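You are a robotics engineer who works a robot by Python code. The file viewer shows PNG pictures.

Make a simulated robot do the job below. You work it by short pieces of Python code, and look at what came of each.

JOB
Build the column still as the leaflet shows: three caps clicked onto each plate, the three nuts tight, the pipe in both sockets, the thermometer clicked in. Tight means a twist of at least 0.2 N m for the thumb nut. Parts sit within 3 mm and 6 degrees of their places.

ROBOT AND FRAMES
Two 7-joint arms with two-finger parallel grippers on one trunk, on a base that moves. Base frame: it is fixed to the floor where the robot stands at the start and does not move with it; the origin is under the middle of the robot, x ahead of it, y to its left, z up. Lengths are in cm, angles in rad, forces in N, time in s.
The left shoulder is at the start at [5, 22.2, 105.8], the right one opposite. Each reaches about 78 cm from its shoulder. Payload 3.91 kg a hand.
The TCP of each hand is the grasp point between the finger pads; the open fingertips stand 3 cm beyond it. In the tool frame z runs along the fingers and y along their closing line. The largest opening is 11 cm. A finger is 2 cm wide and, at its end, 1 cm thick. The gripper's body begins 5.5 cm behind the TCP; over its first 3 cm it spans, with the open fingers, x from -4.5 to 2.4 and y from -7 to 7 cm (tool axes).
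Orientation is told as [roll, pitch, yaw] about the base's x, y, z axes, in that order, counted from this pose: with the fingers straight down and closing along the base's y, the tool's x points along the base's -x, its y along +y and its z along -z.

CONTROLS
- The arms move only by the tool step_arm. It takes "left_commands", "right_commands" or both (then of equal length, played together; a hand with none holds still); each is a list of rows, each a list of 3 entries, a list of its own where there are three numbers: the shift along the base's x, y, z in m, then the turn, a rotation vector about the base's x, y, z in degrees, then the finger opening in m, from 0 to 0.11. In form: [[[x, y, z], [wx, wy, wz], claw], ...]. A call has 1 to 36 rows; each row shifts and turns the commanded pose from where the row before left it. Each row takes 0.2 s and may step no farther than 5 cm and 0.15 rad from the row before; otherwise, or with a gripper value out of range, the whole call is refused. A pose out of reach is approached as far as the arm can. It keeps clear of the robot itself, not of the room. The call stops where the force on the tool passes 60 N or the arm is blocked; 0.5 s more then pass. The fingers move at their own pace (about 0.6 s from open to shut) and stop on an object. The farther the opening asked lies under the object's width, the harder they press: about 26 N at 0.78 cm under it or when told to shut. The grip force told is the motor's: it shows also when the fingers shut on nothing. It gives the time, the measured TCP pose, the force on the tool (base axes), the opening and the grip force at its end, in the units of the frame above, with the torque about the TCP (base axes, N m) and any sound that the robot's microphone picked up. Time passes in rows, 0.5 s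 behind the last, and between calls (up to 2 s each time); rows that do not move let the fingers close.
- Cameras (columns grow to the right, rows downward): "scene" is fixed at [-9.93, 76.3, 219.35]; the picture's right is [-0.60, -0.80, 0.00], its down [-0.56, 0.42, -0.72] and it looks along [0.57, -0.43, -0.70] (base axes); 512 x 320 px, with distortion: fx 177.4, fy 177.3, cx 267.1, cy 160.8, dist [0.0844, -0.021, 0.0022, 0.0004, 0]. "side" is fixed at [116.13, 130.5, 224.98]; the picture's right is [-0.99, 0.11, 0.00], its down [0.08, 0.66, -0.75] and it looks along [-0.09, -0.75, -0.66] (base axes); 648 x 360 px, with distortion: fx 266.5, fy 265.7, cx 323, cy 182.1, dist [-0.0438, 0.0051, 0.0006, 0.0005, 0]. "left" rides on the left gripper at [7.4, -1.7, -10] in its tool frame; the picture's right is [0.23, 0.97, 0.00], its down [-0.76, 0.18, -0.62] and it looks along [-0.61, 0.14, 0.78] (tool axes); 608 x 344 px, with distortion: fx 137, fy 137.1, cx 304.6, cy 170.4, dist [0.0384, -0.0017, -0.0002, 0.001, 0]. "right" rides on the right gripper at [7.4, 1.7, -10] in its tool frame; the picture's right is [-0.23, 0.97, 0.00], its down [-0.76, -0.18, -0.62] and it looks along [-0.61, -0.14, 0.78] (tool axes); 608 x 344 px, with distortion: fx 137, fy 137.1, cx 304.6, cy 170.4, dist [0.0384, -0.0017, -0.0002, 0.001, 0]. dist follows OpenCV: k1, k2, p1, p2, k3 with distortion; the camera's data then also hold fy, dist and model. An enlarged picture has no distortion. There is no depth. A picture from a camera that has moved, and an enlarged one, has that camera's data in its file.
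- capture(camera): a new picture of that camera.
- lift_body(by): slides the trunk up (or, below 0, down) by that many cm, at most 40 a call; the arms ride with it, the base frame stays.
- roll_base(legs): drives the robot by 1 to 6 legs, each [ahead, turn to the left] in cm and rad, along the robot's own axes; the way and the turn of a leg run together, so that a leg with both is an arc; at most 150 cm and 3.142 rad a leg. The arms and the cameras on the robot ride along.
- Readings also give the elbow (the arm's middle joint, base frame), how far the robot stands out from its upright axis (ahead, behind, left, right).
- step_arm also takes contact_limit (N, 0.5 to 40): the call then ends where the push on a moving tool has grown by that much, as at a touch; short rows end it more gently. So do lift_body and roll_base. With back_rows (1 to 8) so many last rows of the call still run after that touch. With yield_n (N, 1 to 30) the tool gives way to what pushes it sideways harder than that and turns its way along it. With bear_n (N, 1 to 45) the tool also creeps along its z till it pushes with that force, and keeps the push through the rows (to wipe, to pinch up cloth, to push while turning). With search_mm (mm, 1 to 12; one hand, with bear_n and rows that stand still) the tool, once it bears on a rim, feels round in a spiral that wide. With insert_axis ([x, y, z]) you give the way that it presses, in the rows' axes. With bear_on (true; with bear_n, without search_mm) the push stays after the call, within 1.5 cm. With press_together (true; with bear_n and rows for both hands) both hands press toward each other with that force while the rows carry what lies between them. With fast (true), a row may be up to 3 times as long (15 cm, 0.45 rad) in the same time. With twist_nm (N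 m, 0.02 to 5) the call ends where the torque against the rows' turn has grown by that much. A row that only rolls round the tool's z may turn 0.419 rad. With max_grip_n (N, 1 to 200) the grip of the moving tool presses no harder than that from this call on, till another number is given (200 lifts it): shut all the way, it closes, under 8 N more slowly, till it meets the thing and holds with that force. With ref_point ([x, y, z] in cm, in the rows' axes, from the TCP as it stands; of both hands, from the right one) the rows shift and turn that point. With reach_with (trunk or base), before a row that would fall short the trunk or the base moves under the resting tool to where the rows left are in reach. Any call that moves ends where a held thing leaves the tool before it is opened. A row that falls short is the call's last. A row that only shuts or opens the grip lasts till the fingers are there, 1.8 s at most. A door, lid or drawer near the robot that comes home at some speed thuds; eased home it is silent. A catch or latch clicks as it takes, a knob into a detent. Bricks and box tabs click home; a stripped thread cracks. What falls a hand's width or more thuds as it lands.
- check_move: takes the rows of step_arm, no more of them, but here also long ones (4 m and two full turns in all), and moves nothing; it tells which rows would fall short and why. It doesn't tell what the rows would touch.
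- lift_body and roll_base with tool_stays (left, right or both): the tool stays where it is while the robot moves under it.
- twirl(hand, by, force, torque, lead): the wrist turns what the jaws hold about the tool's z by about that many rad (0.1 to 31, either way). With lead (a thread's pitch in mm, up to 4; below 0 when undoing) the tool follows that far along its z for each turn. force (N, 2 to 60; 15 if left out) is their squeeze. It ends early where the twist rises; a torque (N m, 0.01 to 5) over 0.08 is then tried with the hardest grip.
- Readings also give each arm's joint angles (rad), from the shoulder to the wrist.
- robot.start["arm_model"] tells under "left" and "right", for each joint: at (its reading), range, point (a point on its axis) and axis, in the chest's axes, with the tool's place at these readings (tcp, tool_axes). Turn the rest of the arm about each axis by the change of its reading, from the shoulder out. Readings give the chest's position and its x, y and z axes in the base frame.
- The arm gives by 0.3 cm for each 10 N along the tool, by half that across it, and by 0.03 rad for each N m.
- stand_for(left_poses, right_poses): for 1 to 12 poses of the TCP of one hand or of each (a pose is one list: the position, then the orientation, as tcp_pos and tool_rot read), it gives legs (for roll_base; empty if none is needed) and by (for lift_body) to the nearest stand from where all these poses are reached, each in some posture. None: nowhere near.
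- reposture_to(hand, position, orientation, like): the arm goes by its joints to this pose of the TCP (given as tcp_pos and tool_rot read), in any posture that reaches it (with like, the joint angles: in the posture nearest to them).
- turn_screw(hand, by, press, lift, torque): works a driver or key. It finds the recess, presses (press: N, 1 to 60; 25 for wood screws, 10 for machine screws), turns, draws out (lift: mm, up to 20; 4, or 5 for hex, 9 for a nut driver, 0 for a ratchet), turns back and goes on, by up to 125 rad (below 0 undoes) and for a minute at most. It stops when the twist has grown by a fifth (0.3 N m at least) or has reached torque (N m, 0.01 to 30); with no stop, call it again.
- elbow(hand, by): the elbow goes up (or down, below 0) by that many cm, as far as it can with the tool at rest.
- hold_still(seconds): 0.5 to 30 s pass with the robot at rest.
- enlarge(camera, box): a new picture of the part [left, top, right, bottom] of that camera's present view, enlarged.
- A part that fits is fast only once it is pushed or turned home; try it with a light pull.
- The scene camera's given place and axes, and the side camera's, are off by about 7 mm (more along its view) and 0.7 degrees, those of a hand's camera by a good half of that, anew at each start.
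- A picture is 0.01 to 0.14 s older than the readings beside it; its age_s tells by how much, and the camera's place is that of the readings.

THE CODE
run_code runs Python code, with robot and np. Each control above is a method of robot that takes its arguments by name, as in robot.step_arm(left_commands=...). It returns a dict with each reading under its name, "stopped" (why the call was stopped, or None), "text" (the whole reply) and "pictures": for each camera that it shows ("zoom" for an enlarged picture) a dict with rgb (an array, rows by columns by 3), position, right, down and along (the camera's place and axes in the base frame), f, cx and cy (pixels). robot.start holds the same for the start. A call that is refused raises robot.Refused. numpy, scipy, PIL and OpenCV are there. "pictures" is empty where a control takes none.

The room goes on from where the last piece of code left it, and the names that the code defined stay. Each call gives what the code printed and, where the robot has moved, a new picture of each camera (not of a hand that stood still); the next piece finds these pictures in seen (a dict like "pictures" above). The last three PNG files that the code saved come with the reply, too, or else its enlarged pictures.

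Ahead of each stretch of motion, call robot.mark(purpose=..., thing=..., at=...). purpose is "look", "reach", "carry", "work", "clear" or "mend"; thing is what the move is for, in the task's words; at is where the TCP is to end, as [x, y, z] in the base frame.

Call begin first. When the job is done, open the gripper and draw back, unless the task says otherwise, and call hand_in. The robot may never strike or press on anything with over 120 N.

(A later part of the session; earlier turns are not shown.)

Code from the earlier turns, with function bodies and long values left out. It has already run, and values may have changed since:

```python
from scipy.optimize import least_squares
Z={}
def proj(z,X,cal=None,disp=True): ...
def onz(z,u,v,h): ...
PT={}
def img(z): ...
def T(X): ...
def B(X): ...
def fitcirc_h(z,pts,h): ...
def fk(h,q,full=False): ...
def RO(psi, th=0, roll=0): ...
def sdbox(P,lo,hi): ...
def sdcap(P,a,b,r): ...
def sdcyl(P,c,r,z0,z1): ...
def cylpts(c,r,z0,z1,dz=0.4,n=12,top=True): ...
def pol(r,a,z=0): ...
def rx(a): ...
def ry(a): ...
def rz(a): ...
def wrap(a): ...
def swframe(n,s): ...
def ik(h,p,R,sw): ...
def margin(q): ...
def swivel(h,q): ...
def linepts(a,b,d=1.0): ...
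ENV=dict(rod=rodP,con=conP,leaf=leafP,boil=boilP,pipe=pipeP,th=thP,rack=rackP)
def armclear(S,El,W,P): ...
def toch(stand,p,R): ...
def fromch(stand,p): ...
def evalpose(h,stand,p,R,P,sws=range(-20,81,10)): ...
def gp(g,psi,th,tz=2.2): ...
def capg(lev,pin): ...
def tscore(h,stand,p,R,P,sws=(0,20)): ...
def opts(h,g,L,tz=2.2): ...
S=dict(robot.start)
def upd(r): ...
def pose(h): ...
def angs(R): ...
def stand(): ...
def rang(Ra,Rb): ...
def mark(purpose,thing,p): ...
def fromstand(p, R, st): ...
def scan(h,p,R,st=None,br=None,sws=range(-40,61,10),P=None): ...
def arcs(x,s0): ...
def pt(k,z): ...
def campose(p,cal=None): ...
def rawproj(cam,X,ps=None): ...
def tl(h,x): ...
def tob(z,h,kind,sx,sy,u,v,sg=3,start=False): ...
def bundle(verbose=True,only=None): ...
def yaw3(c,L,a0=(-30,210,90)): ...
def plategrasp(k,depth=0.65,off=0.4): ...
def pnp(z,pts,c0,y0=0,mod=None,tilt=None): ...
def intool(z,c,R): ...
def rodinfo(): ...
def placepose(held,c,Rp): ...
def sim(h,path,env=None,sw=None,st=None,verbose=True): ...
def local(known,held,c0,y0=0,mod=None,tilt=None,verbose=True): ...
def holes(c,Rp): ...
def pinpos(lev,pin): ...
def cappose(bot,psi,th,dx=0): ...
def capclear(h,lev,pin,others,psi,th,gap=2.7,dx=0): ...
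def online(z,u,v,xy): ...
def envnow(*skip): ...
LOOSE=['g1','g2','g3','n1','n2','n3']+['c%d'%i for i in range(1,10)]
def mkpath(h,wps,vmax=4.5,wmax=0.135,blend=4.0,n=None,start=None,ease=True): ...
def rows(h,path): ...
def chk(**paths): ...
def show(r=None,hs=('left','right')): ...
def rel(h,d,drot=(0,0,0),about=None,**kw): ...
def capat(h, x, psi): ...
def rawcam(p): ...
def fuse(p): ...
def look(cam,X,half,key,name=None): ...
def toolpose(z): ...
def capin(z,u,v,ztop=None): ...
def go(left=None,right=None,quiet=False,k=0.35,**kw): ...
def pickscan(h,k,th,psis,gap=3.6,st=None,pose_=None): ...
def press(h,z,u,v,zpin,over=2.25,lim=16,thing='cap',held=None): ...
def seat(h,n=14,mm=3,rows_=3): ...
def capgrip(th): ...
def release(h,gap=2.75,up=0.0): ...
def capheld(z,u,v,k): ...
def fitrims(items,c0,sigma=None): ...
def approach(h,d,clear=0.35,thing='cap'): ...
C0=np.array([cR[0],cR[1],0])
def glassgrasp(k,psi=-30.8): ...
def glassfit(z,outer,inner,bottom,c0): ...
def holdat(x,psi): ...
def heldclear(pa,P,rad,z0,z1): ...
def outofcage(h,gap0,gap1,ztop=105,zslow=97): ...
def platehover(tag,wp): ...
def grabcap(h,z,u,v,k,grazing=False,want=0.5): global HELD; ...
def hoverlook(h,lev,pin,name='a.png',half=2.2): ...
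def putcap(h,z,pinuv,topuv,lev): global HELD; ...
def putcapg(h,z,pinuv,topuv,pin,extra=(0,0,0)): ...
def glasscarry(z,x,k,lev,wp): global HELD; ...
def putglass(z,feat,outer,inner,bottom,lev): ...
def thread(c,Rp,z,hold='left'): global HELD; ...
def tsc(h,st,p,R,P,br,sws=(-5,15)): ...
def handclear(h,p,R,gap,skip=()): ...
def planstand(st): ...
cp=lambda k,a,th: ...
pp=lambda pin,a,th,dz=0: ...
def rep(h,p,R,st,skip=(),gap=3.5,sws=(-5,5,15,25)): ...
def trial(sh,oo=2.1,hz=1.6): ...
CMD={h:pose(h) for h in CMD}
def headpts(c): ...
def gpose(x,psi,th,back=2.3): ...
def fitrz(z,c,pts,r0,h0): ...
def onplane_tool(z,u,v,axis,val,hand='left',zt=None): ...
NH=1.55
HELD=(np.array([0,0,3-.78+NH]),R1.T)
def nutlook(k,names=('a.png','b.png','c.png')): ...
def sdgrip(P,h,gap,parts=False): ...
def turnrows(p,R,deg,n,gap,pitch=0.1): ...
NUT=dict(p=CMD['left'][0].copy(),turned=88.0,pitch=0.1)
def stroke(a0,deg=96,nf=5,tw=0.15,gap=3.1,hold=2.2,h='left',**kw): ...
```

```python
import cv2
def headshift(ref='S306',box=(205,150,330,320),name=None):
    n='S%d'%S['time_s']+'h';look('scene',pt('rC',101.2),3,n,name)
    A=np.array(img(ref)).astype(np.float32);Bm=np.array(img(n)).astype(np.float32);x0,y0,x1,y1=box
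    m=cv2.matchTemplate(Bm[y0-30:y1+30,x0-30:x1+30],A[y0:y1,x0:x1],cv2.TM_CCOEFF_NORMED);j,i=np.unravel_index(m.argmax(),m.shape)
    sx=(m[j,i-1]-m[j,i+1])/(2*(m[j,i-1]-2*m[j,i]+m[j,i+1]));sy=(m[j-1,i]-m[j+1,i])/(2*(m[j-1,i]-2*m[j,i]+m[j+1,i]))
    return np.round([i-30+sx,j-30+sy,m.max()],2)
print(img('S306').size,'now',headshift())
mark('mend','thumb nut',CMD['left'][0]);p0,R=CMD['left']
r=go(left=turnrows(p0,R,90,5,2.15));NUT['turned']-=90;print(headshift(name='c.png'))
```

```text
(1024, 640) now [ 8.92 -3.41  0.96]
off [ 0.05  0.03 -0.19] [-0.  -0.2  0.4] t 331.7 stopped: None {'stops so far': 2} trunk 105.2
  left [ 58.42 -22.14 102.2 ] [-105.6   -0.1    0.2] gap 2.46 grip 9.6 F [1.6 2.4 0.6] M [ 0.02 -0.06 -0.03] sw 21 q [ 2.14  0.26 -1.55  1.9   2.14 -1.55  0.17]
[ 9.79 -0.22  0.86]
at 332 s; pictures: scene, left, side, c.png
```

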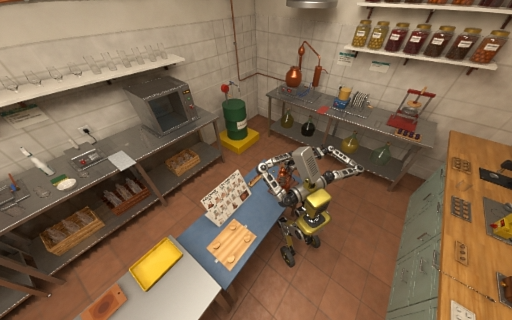

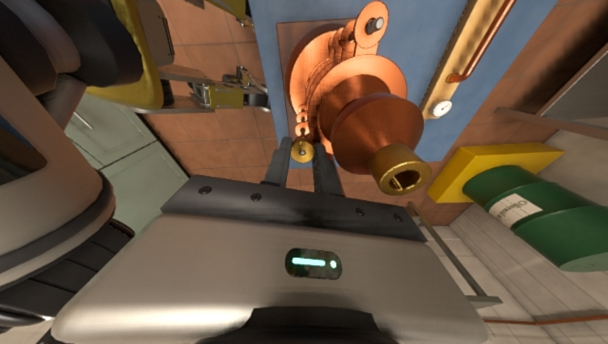

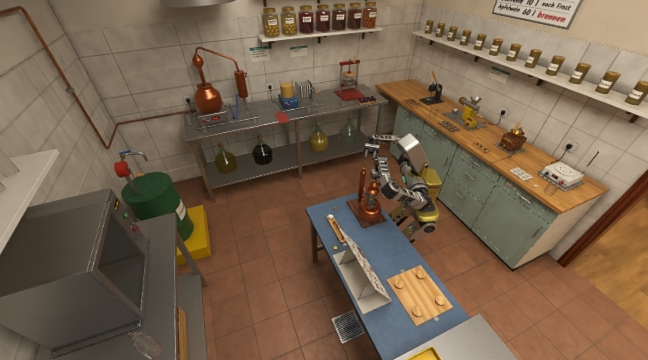

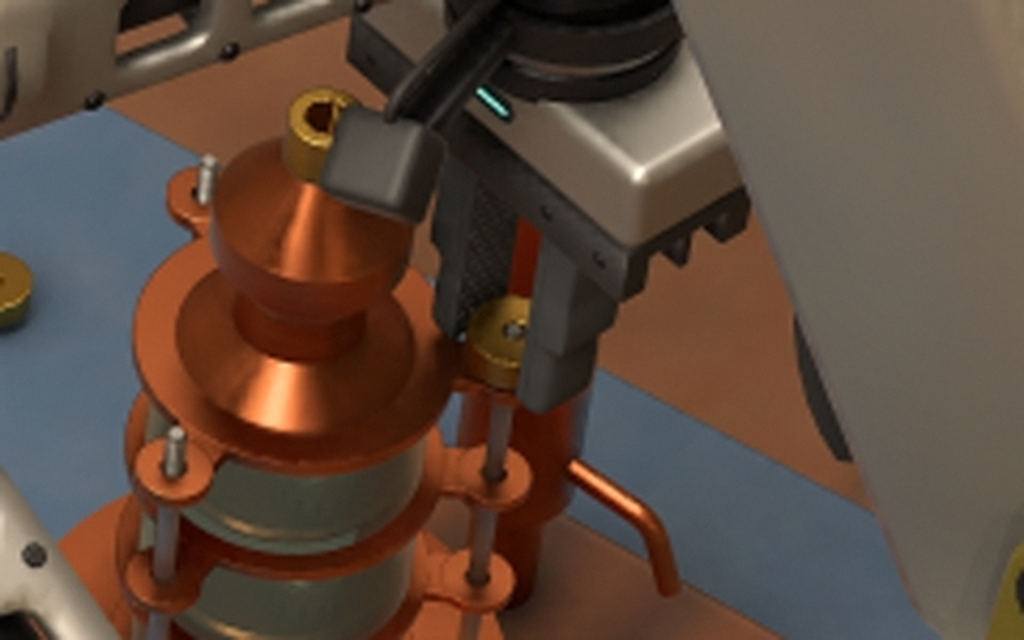

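```python
bx=(262,82,320,178)
print('now',headshift(box=bx))
pc,Rc=CMD['left'];p=pc+[0,0,.08]
pa=[(pc,Rc,3.1)]+turnrows(pc,Rc,-90,4,3.1,0);R1=pa[-1][1]
pa+=[(p,R1,3.1),(p,R1,2.15)]+turnrows(p,R1,90,4,2.15)
r=go(left=pa);NUT['turned']-=90;print(headshift(box=bx,name='c.png'))
look('right',C0+[0,0,102.5],7,'R335b');Z['R335b']['up']=2;img('R335b').save('b.png')
look('left',np.r_[C0[:2],107.7],1.6,'Lhs4','a.png');print(proj('Lhs4',np.r_[C0[:2],107.7]))
```

```text
now [ 9.64 -0.7   0.87]
off [-0.05  0.01 -0.13] [ 0.  -0.3  0.2] t 335.0 stopped: None {'stops so far': 2} trunk 105.3
  left [ 58.32 -22.16 102.37] [-105.8   -0.1    0.3] gap 2.46 grip 10.0 F [ 2.6  2.5 -0.5] M [ 0.02 -0.01 -0.07] sw 20 q [ 2.12  0.26 -1.54  1.9   2.13 -1.56  0.17]
[ 4.87 -0.2   0.9 ]
[366.682 211.121]
at 335 s; pictures: scene, side, c.png, b.png, a.png
```

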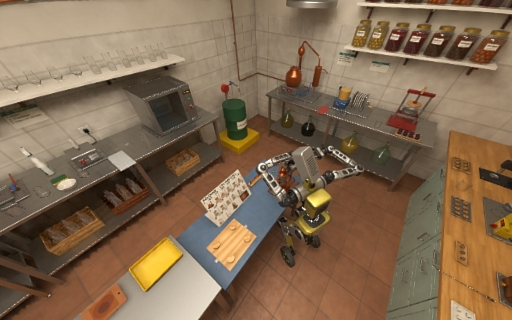

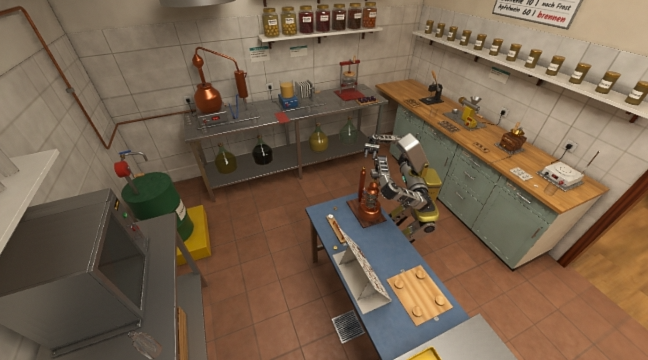

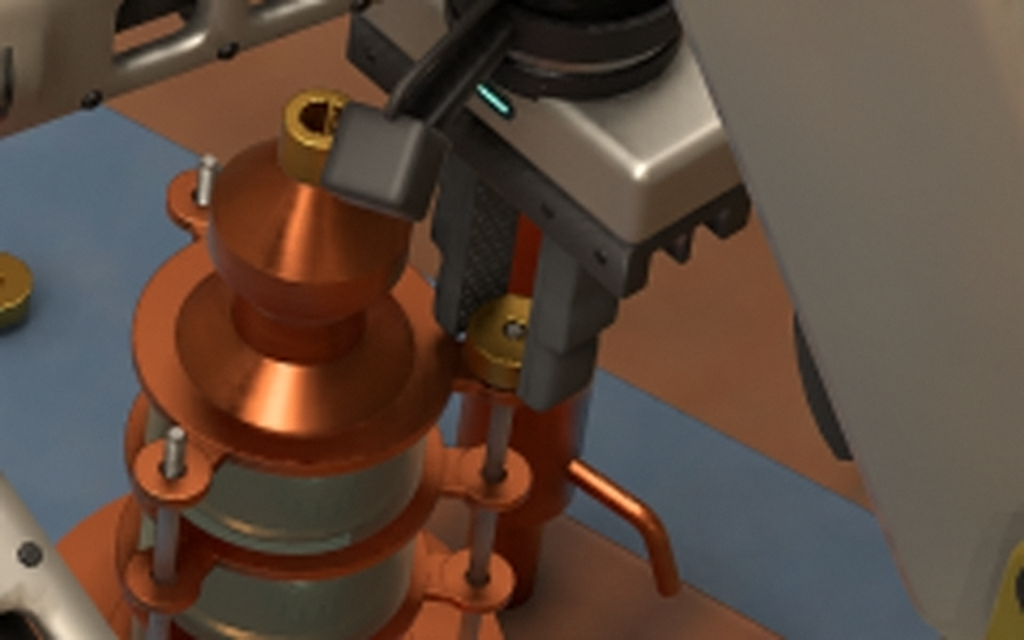

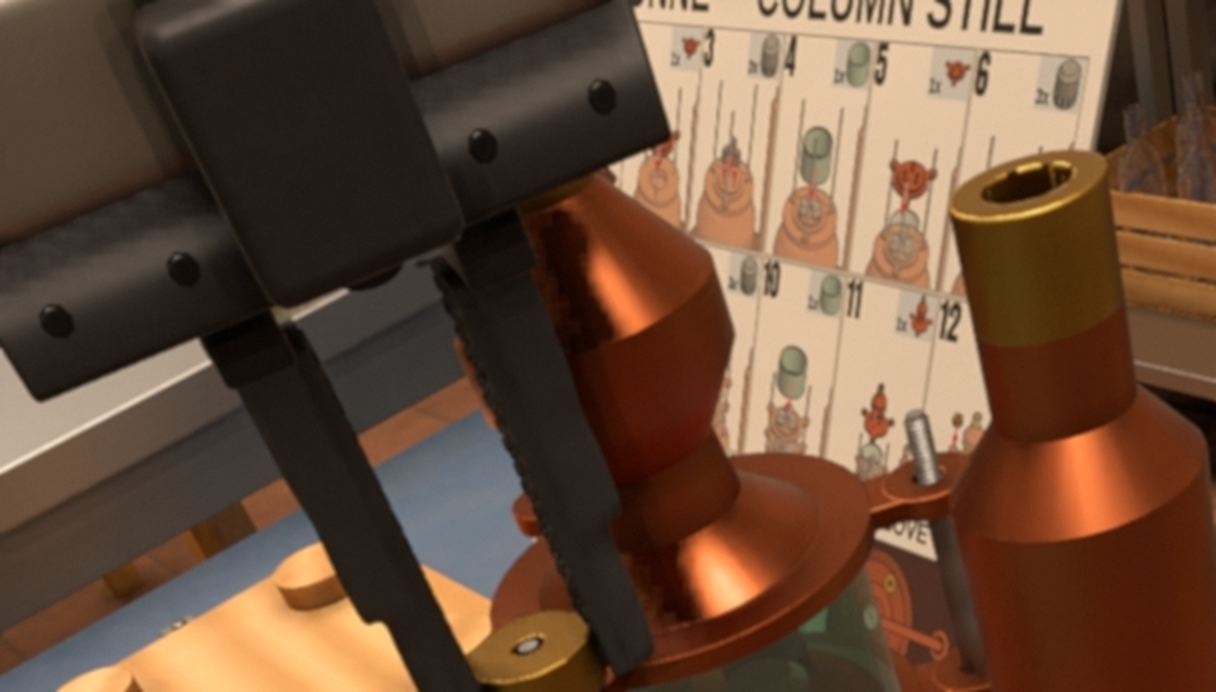

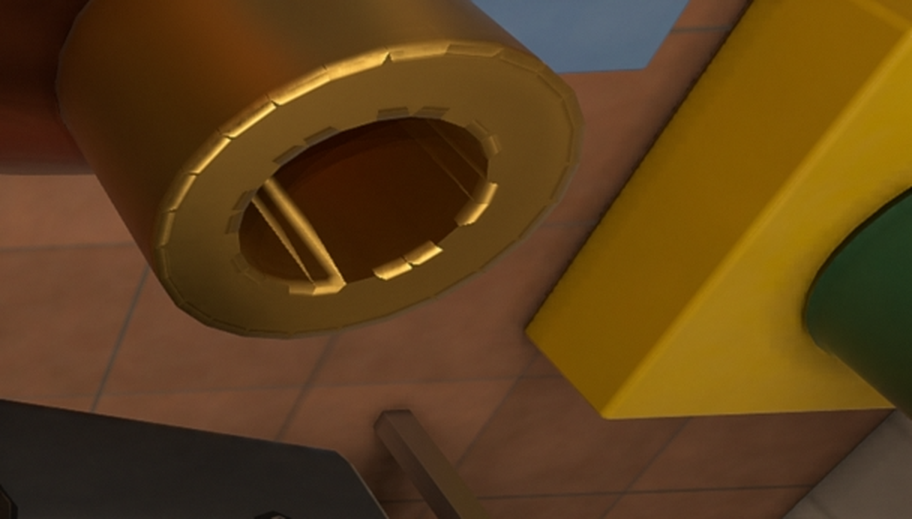

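```python
pc,Rc=CMD['left'];p=pc+[0,0,.02]
pa=[(pc,Rc,3.1)]+turnrows(pc,Rc,-90,4,3.1,0);R1=pa[-1][1]
pa+=[(p,R1,3.1),(p,R1,2.15)]+turnrows(p,R1,90,4,2.15)
r=go(left=pa);NUT['turned']-=90;print(headshift(box=bx,name='c.png'),headshift(box=(200,150,290,300)))
look('right',C0+[0,0,102.5],7,'R338b');Z['R338b']['up']=2;img('R338b').save('b.png')
look('left',pt('rC',100),2.0,'Lnc','a.png')
```

```text
off [-0.05 -0.01 -0.13] [-0.3 -0.1  0.3] t 338.2 stopped: None {'stops so far': 2} trunk 105.2
  left [ 58.32 -22.18 102.41] [-105.7    0.2    0.2] gap 2.46 grip 10.6 F [ 1.6 -3.3  1. ] M [ 0.   -0.02 -0.02] sw 20 q [ 2.13  0.26 -1.54  1.9   2.13 -1.55  0.17]
[ 1.14 -0.02  0.9 ] [5.11 0.78 0.79]
at 338 s; pictures: scene, side, c.png, b.png, a.png
```

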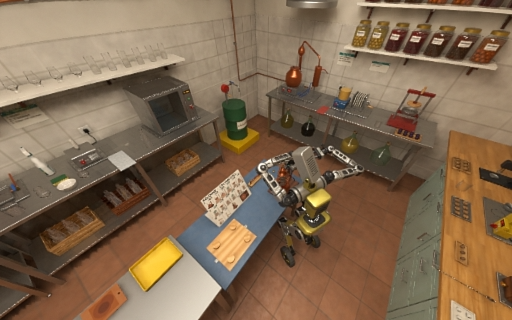

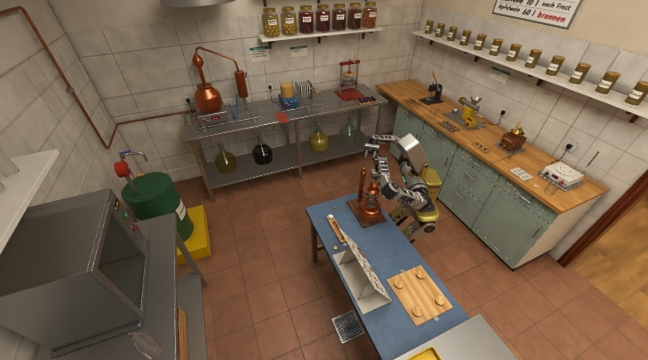

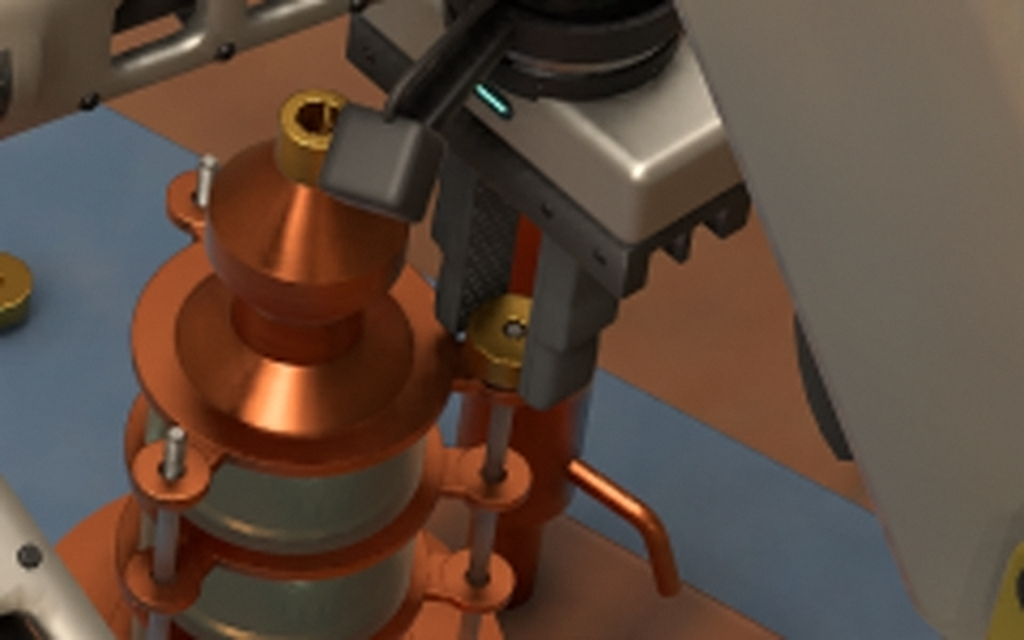

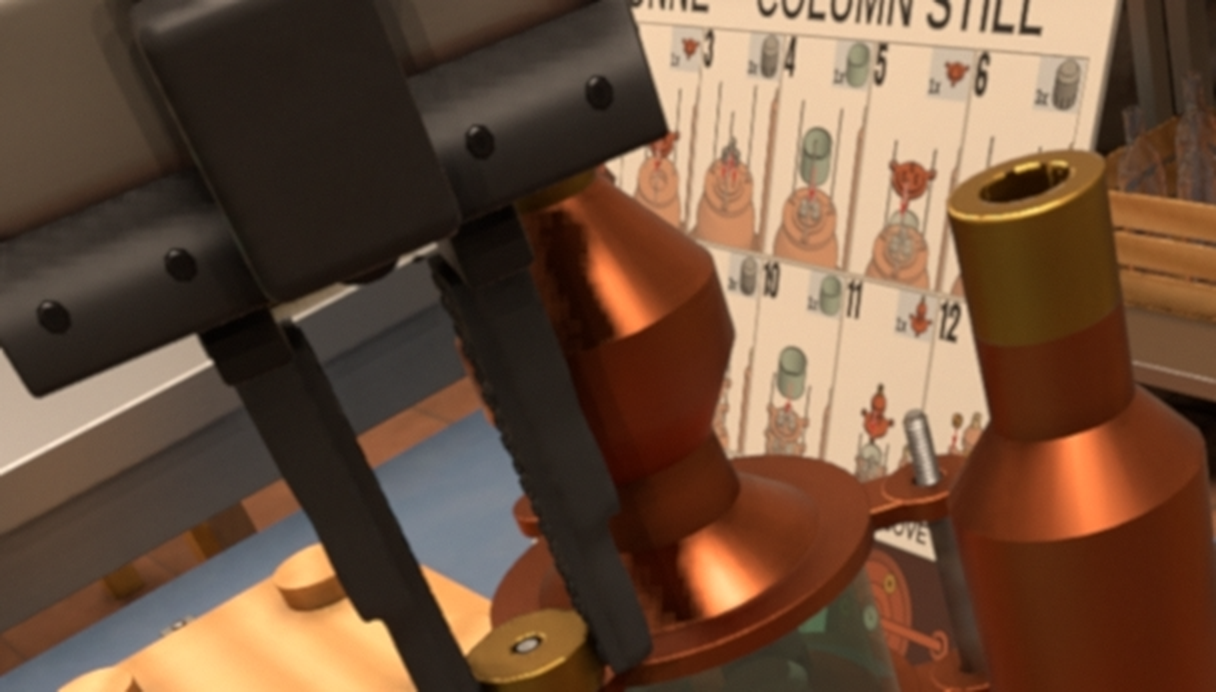

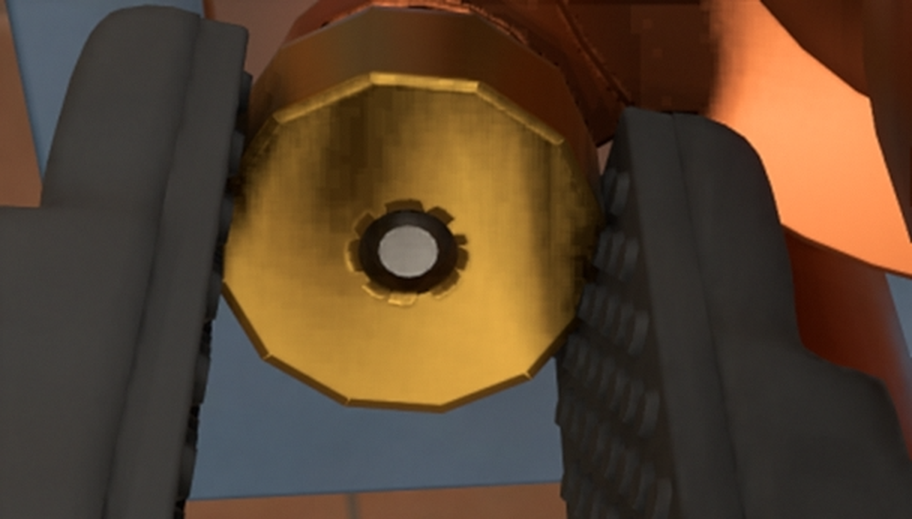

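```python
print('side box corners',[onplane_tool('R338b',u,v,0,-4.5,zt='Lnc') for u,v in((280,303),(459,226))],'rail',[onplane_tool('R338b',u,v,0,-2.3,zt='Lnc') for u,v in((35,395),(667,133))])
e=envnow();e['nutC']=cylpts(PT['rC'],1.35,98.6,100.1);ENV['nutC']=e['nutC'];e_all=e;Pa=np.vstack(list(e.values()));st=stand();print(st)
for a in(-50,-70,-90,-110):
    for th in(14,20,26): print('n1',a,th,end=' ');rep('left',*gpose(pt('n1',72.9),a,th,2.6),st,skip=('n1',),gap=4,sws=(-5,5,15))
for a in(0,20,40,60):
    for th in(12,18,24): print('n3',a,th,end=' ');rep('left',*gpose(pt('n3',72.9),a,th,2.6),st,skip=('n3',),gap=4,sws=(-5,5,15))
```

```text
side box corners [array([-4.5 , -1.43, -5.84]), array([-4.5 ,  1.46, -5.87])] rail [array([-2.3 , -5.42, -5.43]), array([-2.3 ,  5.45, -5.4 ])]
(np.float64(31.2589127667989), np.float64(-10.695273378350675), np.float64(-21.003765874690934), np.float64(105.23999999999998))
n1 -50 14 hand 4.9 boil cam-table 10.3 d=55 -5:0.36(j2)/2 5:0.35(j2)/2 15:0.34(j2)/2
n1 -50 20 hand 3.6 boil cam-table 9.1 d=53 -5:0.45(j2)/3 5:0.45(j2)/3 15:0.42(j2)/3
n1 -50 26 hand 2.5 boil cam-table 7.8 d=52 -5:0.53(j2)/3 5:0.52(j2)/3 15:0.49(j2)/3
n1 -70 14 hand 4.6 rack cam-table 10.3 d=56 -5:0.37(j2)/3 5:0.36(j2)/3 15:0.35(j2)/3
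n1 -70 20 hand 4.4 th cam-table 9.1 d=54 -5:0.47(j2)/4 5:0.47(j2)/4 15:0.45(j2)/4
n1 -70 26 hand 4.0 th cam-table 7.8 d=52 -5:0.56(j2)/5 5:0.55(j2)/5 15:0.53(j2)/5
n1 -90 14 hand 5.0 th cam-table 10.3 d=57 -5:0.33(j2)/3 5:0.33(j2)/3 15:0.32(j2)/3
n1 -90 20 hand 4.1 th cam-table 9.1 d=56 -5:0.44(j2)/5 5:0.43(j2)/5 15:0.42(j2)/5
n1 -90 26 hand 3.3 th cam-table 7.8 d=54 -5:0.52(j2)/6 5:0.52(j2)/7 15:0.50(j2)/6
n1 -110 14 hand 5.9 rack cam-table 10.3 d=58 -5:0.21(j2)/-1 5:0.21(j2)/-1 15:0.20(j2)/-1
n1 -110 20 hand 5.2 th cam-table 9.1 d=58 -5:0.32(j2)/3 5:0.32(j2)/2 15:0.31(j2)/2
n1 -110 26 hand 4.4 th cam-table 7.8 d=57 -5:0.39(j2)/5 5:0.39(j2)/5 15:0.38(j2)/4
n3 0 12 hand -0.8 leaf cam-table 10.7 d=53 -5:0.74(j6)/-0 5:0.82(j6)/-0 15:0.72(j3)/-0
n3 0 18 hand 0.0 leaf cam-table 9.5 d=51 -5:0.80(j6)/1 5:0.89(j6)/1 15:0.70(j3)/1
n3 0 24 hand 0.4 leaf cam-table 8.3 d=49 -5:0.85(j6)/1 5:0.93(j3)/1 15:0.69(j3)/1
n3 20 12 hand 0.6 leaf cam-table 10.7 d=54 -5:0.68(j6)/1 5:0.76(j6)/1 15:0.72(j3)/1
n3 20 18 hand 1.1 leaf cam-table 9.5 d=52 -5:0.71(j6)/2 5:0.79(j6)/2 15:0.70(j3)/2
n3 20 24 hand 1.2 leaf cam-table 8.3 d=51 -5:0.72(j6)/3 5:0.80(j6)/3 15:0.69(j3)/3
n3 40 12 hand 1.9 leaf cam-table 10.7 d=55 -5:0.62(j6)/1 5:0.69(j6)/1 15:0.72(j3)/2
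n3 40 18 hand 2.0 pipe cam-table 9.5 d=54 -5:0.62(j6)/3 5:0.69(j6)/3 15:0.71(j3)/3
n3 40 24 hand 1.0 pipe cam-table 8.3 d=53 -5:0.60(j6)/4 5:0.67(j6)/4 15:0.70(j3)/4
n3 60 12 hand 1.7 pipe cam-table 10.7 d=56 -5:0.57(j6)/2 5:0.63(j6)/2 15:0.69(j4)/2
n3 60 18 hand 0.8 pipe cam-table 9.5 d=56 -5:0.54(j6)/4 5:0.60(j6)/4 15:0.67(j6)/4
n3 60 24 hand -0.1 pipe cam-table 8.3 d=56 -5:0.51(j6)/5 5:0.57(j6)/5 15:0.64(j6)/5
at 338 s; pictures: none, as the robot has not moved
```

```python
rl=release('left',3.15);p0,R=CMD['left']
p,Rn=gpose(pt('n1',72.62),-75,22,3.0);p=p+[0,0,.4]
pa=mkpath('left',[(p0+[-.1,-.05,2.5],R,3.15,1.6),(p0+[-.6,-.3,10.5],R,3.6,3.5),(np.array([72,-22,113.]),RO(-85,8),4),(p+[1,5,16],Rn,4.2),(p+[0,.5,4],Rn,4.2,3),(p,Rn,4.2,1.6)],blend=4,start=rl[-1])
e=envnow('n1');b=sim('left',pa,e);print(len(pa),{k:round(float(min(sdgrip((P-q)@Q,'left',g).min() for q,Q,g in pa[2:])),1) for k,P in e.items()})
print([(round(x[2][0]),round(x[3][0],1)) for x in b])
if chk(left=rl+pa):
    mark('clear','thumb nut',p0+[0,0,10]);go(left=rl[:1],quiet=True)
    mark('reach','thumb nut',p);r=go(left=pa);n=str(int(S['time_s']))
    look('left',pt('n1',72.8),2.5,'L'+n,'a.png');print(n,proj('L'+n,pt('n1',73.4)))
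    look('right',C0+[0,0,102],7,'R'+n);Z['R'+n]['up']=2;img('R'+n).save('b.png')
```

```text
left rows 22 unreachable 0; joint margin 0.23 [ 2.27  0.23 -1.44  1.63  2.28 -1.77  0.05] sw 20; arm clear 5.0 headon ; hand clear 0.2 nutC
22 {'rod': 3.8, 'con': 8.3, 'leaf': 25.0, 'boil': 5.8, 'pipe': 9.0, 'th': 4.4, 'rack': 4.4, 'board': 71.9, 'col': 9.6, 'headon': 1.1, 'nutC': 3.6, 'n3': 28.1}
[(10, np.float64(0.2)), (11, np.float64(0.8)), (13, np.float64(1.1)), (16, np.float64(2.9)), (17, np.float64(2.8)), (18, np.float64(2.8)), (18, np.float64(2.4)), (18, np.float64(4.3)), (17, np.float64(5.9)), (15, np.float64(5.4)), (13, np.float64(6.7)), (12, np.float64(6.5)), (11, np.float64(7.7)), (11, np.float64(8.6)), (10, np.float64(9.3)), (9, np.float64(8.0)), (7, np.float64(6.5)), (6, np.float64(5.8)), (6, np.float64(5.2)), (5, np.float64(4.9)), (5, np.float64(4.5)), (5, np.float64(4.4))]
every row is in reach
off [-0.03 -0.16  0.05] [ 0.   0.1 -0.1] t 343.5 stopped: None {'stops so far': 2} trunk 105.4
  left [ 84.06 -34.32  75.85] [-75.   21.9  -0.1] gap 4.17 grip 0.1 F [-0.1  0.3  0. ] M [-0.04 -0.03 -0.03] sw 10 q [ 1.45  0.09 -1.82  0.96  1.65 -0.9  -0.07]
343 [431.909 275.041]
at 344 s; pictures: scene, left, side, a.png, b.png
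```

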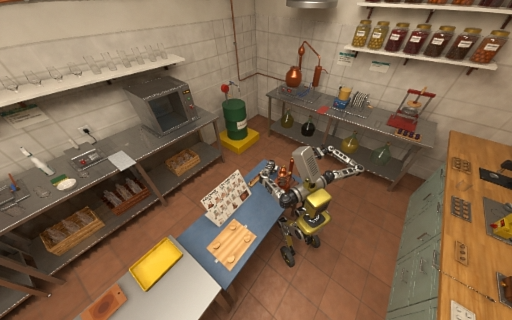

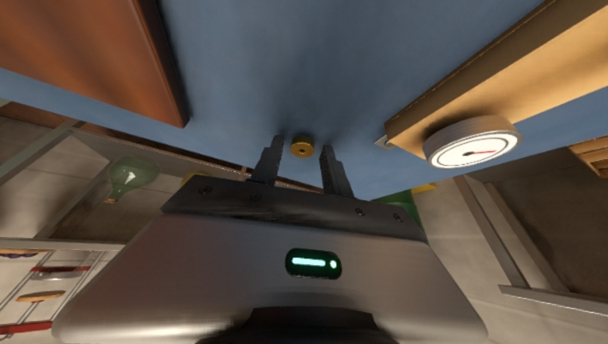

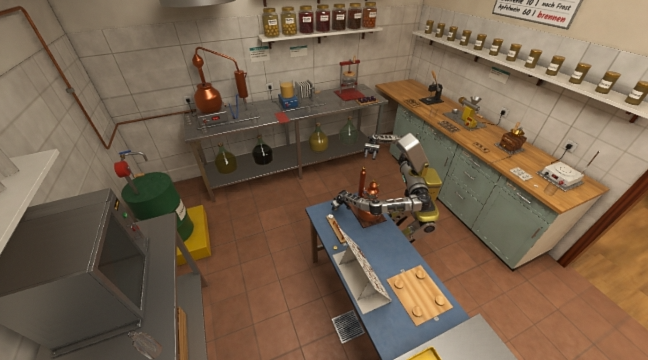

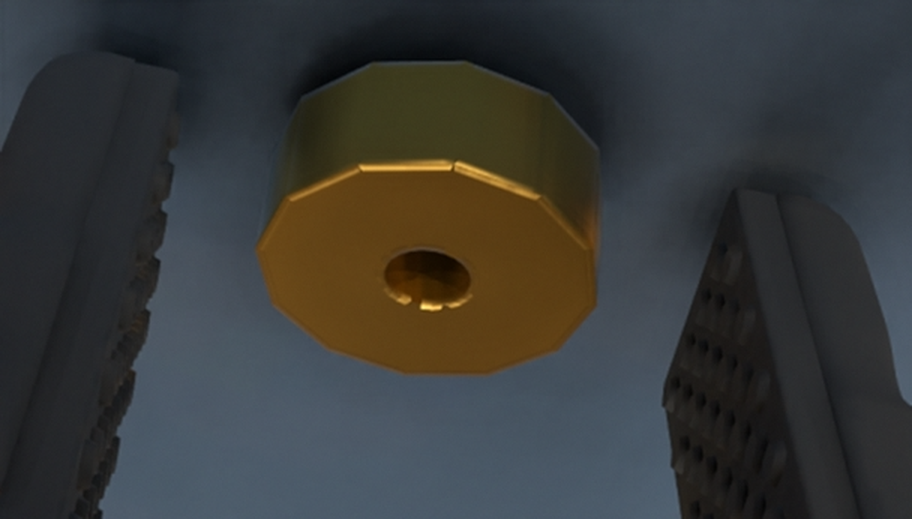

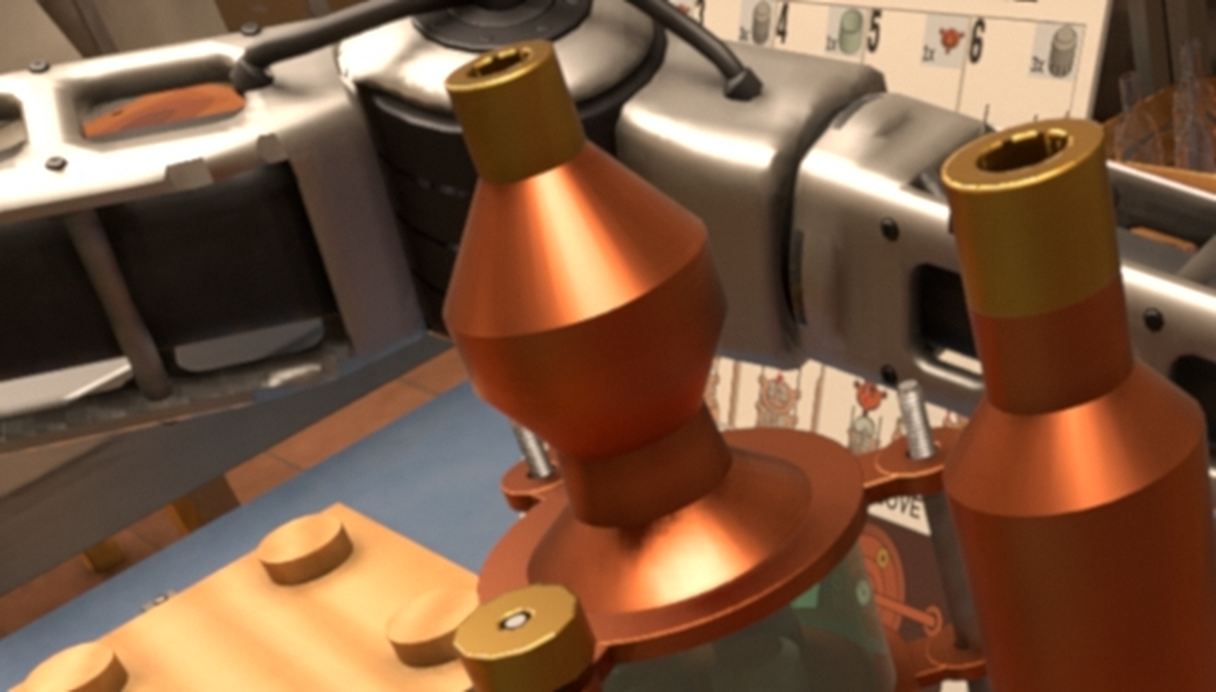

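```python
def fitnut(z,V,c0,zs=0.05):
    V=np.array(V,float)
    Q=np.array([onz(z,u,v,c0[2]) for u,v in V]);c=np.array(c0,float);a=np.arctan2(Q[:,1]-Q[:,1].mean(),Q[:,0]-Q[:,0].mean()) if len(V)>=10 else np.arctan2(Q[:,1]-c[1],Q[:,0]-c[0])
    ph=np.angle(np.exp(12j*a).sum())/12;k=np.round((a-ph)/(np.pi/6))
    def res(x): return np.r_[(proj(z,x[:3]+1.346*np.c_[np.cos(x[3]+k*np.pi/6),np.sin(x[3]+k*np.pi/6),0*k])-V).ravel()/2,(x[2]-c0[2])/zs]
    s=least_squares(res,np.r_[c,ph]);print('nut',s.x[:3].round(2),'corner phase %.1f'%(np.degrees(s.x[3])%30),'res',np.abs(s.fun).max().round(1));return s.x[:3],np.degrees(s.x[3])
def grabnut(z,x,ph,k,depth=0.75):
    """x: centre at the upper corners (0.07 under the top)"""
    global HELD
    t,Rt=toolpose(z);p0,Rc=CMD['left'];da=(ph+15-(angs(Rt)[0]+90)+15)%30-15
    Rz=rz(np.radians(da));tgt=x+[0,0,.07-depth]-(Rz@Rt)[:,2]*3;d=tgt-t;R1=Rz@Rc;print('turn %.1f'%da,'shift',d.round(2))
    r=go(left=[(p0+d*.5,rz(np.radians(da/2))@Rc,3.7),(p0+d,R1,3.4),(p0+d,R1,3.4),(p0+d,R1,0.0)]);LOOSE.remove(k)
    b=(x+[0,0,.07-NH]-tgt)@(Rz@Rt);b[1]=0.01;HELD=(b,(Rz@Rt).T);print('held',b.round(2))
x,ph=fitnut('L343',[(256,250),(288,199),(359,165),(454,161),(541,195),(594,251),(596,305),(558,350),(485,375),(406,374),(329,349),(273,305)],pt('n1',73.33))
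grabnut('L343',x,ph,'n1')
p,R=capat('left',pt('rA',100.15+1.5),-172);p0,_=CMD['left'];o=rz(np.radians(-10))@[1,0,0]
pa=mkpath('left',[(p0+[0,.3,5],None,None,2.5),(np.array([83,-27,96.]),RO(-115,22)),(p+o*6+[0,0,3],RO(-160,22)),(p+o*1+[0,0,1.5],R,None,2.5),(p,R,None,1.3)],blend=4)
e=envnow();b=sim('left',pa,e);print(len(pa),p,{k:round(float(min(sdgrip((P-q)@Q,'left',2.6).min() for q,Q,g in pa[1:])),1) for k,P in e.items()},heldclear(pa,np.vstack([ENV['rod'],ENV['headon']]),1.35,0,NH))
print('seated',sdgrip((ENV['headon']-p+[0,0,2.7])@R,'left',3.2).min(),[(round(x[2][0]),round(x[3][0])) for x in b])
ok=chk(left=pa)
```

```text
nut [ 84.4  -35.35  73.35] corner phase 17.6 res 1.9
turn -12.3 shift [ 0.22 -0.01 -0.32]
off [ 0.17 -0.12 -0.09] [ 0.2 -0.1 -0.1] t 344.9 stopped: None {'left_mean force': [0.1, -0.27, 0.17], 'right_mean force': [-0.28, -0.01, -0.21], 'stops so far': 2} trunk 105.4
  left [ 84.47 -34.34  75.41] [-87.4  21.8   0.1] gap 2.48 grip 26.0 F [-0.   0.7 -0.1] M [ 0.    0.   -0.01] sw 6 q [ 1.4   0.06 -1.75  0.86  1.72 -0.97 -0.42]
held [0.3  0.01 3.74]
left rows 18 unreachable 0; joint margin 0.18 [ 1.98  0.29 -1.56  1.16  2.28 -1.83 -1.48] sw 6; arm clear 5.7 headon ; hand clear 1.8 headon
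18 [ 69.947 -22.151 105.232] {'rod': 2.3, 'con': 8.5, 'leaf': 21.1, 'boil': 8.6, 'pipe': 10.4, 'th': 6.1, 'rack': 5.9, 'board': 71.4, 'col': 8.3, 'headon': 1.2, 'nutC': 8.5, 'n3': 26.7} 1.550000000000011
seated 1.2232063951561278 [(6, 5), (6, 6), (7, 8), (8, 9), (11, 10), (12, 10), (13, 9), (14, 9), (15, 9), (15, 9), (16, 8), (16, 7), (16, 7), (16, 6), (15, 4), (14, 3), (14, 2), (13, 2)]
every row is in reach
at 345 s; pictures: scene, left, side
```

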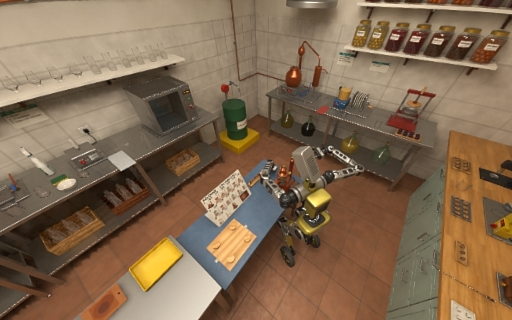

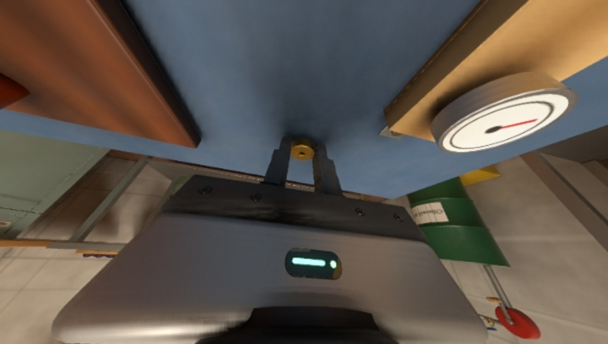

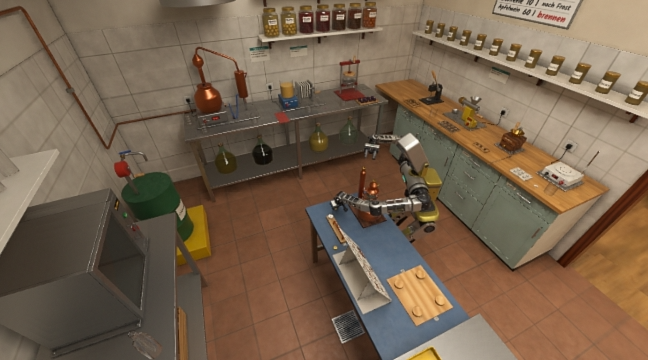

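```python
mark('carry','thumb nut',p-[0,0,2.7]);r=go(left=pa);nutlook('rA')
```

```text
off [-0.12 -0.02 -0.  ] [-0.2 -0.   0.3] t 348.9 stopped: None {'stops so far': 2} trunk 105.4
  left [ 69.83 -22.17 105.23] [-171.8   22.     0.1] gap 2.48 grip 25.7 F [-0.3  0.9 -0.6] M [-0.03  0.02 -0.02] sw -3 q [ 1.85  0.34 -1.39  1.4   2.19 -1.84 -1.4 ]
L348 tip [458. 158.] nut top [443. 332.] bottom [454. 236.]
R348 tip [484. 343.] nut top [429.  77.] bottom [462. 215.]
S348 tip [510. 322.] nut top [515. 247.] bottom [511. 284.]
model bottom [ 68.94 -22.35 101.61] tip [ 68.84 -22.31 100.12]
at 349 s; pictures: scene, left, side, a.png, b.png, c.png
```

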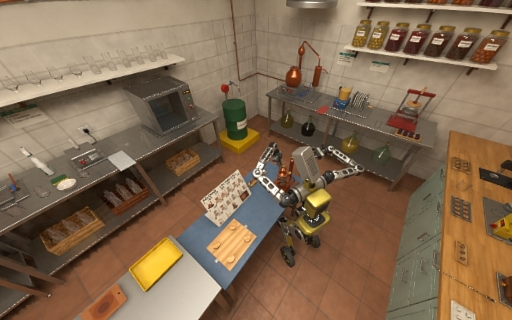

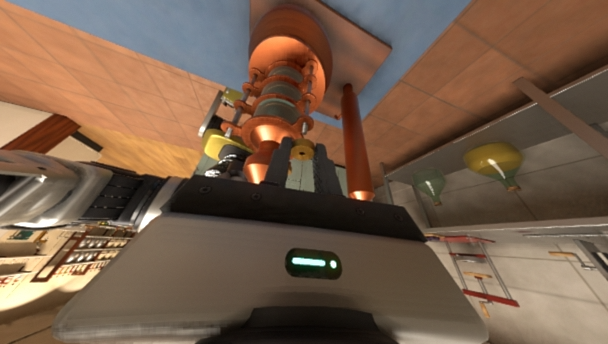

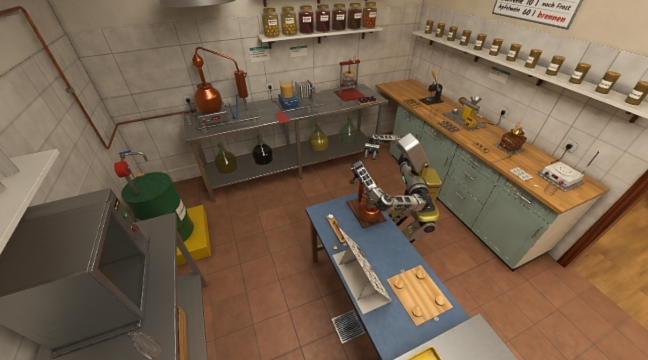

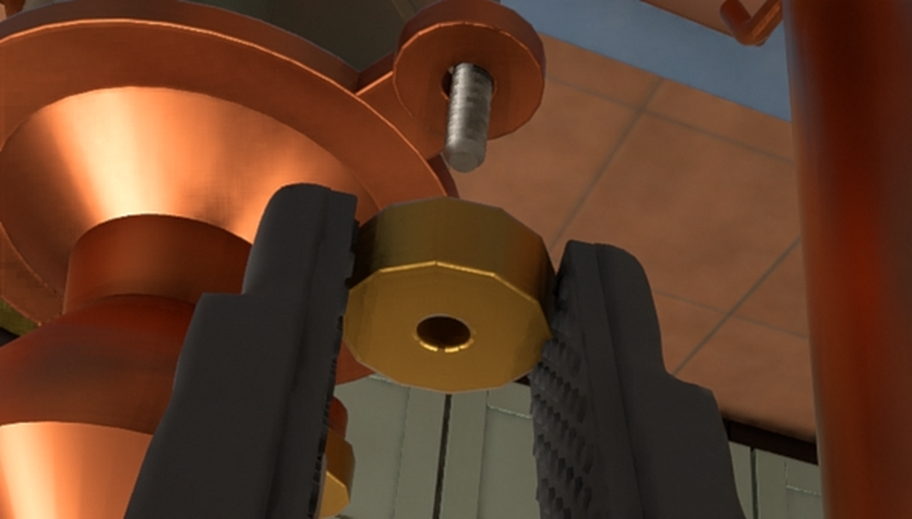

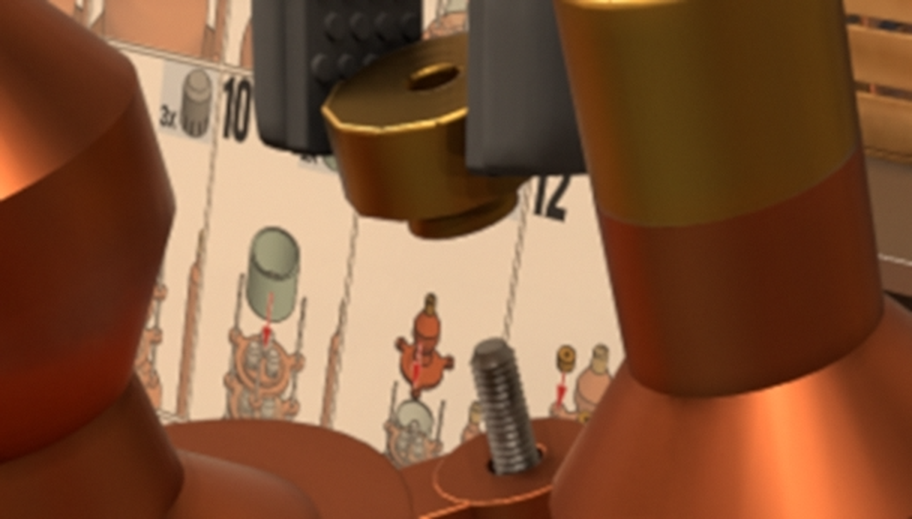

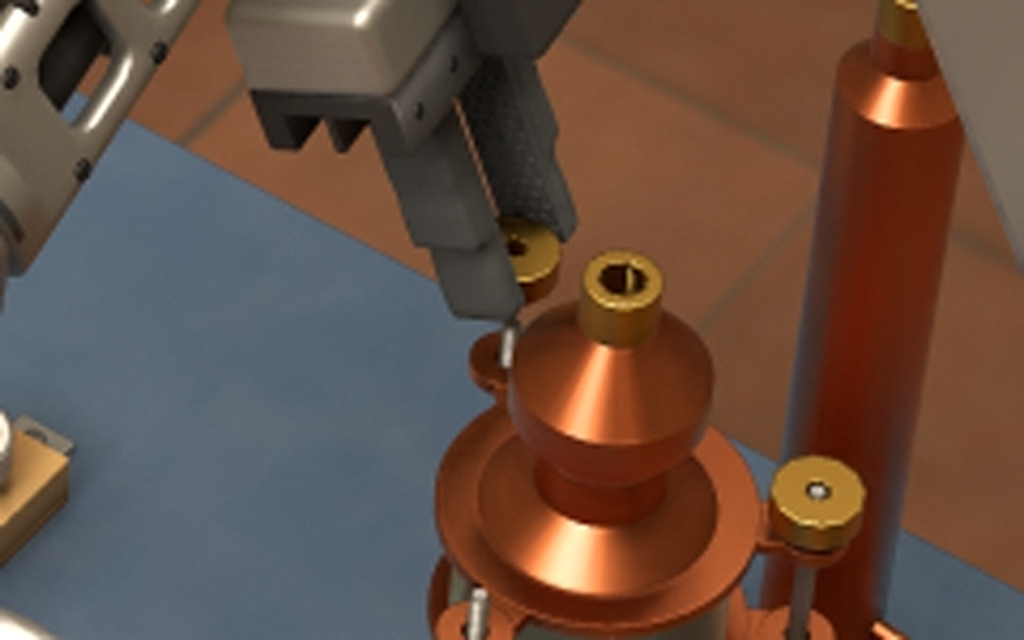

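```python
def tri2(obs,x0,w=None):
    s=least_squares(lambda x:np.concatenate([(proj(z,x)-np.array(uv))*(0.5 if z[0] in 'SD' else 1) for z,uv in obs.items()]),np.array(x0,float),diff_step=1e-5);return s.x,np.abs(s.fun).max()
def putnut(tip,top,k,extra=0):
    a,ra=tri2(tip,PT[k]);b,rb=tri2(top,PT[k]+[0,0,3]);d=a-(b-[0,0,NH]);print('tip',a.round(2),round(ra,1),'nut top',b.round(2),round(rb,1),'shift',d.round(2))
    p0,R=CMD['left'];h=np.r_[d[:2],0];dz=-d[2]
    pa=[(p0+h*.7-[0,0,dz*.35],R,0),(p0+h-[0,0,dz*.7],R,0)]+[(p0+h-[0,0,dz+s],R,0) for s in(-.2,0,.2,.4,.6,.8,.95,1.1,1.25,1.4,1.55)]
    mark('work','thumb nut',p0+h-[0,0,dz+1.5]);z0=pose('left')[0][2];r=go(left=pa,contact_limit=4);print('went on by',(z0-pose('left')[0][2]-dz).round(2));return a
tipA=putnut({'L348':(464,158),'R348':(491,347),'S348':(511,323)},{'L348':(444,333),'R348':(434,76),'S348':(516,247)},'rA')
nutlook('rA',('a.png','b.png',None))
```

```text
tip [ 68.85 -22.4  100.09] 1.3 nut top [ 68.96 -22.37 103.16] 2.3 shift [-0.11 -0.03 -1.52]
off [-0.02  0.02  0.38] [-0.   0.   0.2] t 351.9 stopped: stopped in row 13 (left hand): the force on the tool changed by as much as was asked; the commanded pose now lies on the row's line, as far along as the tool got {'stops so far': 2, 'stopped in row 13 (left hand)': "the force on the tool changed by as much as was asked; the commanded pose now lies on the row's line, as far along as the tool got"} trunk 105.4
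  left [ 69.77 -22.17 102.54] [-171.8   22.     0. ] gap 2.44 grip 26.0 F [-1.1  0.7 -0.5] M [ 0.01 -0.01  0.  ] sw -3 q [ 1.8   0.36 -1.4   1.45  2.15 -1.8  -1.4 ]
went on by 1.17
L351 tip [438. 213.] nut top [444. 253.] bottom [460. 117.]
R351 tip [473. 343.] nut top [469. 316.] bottom [499. 440.]
S351 tip [510. 322.] nut top [514. 312.] bottom [511. 349.]
model bottom [ 68.8  -22.42  98.95] tip [ 68.84 -22.31 100.12]
at 352 s; pictures: scene, left, side, a.png, b.png
```

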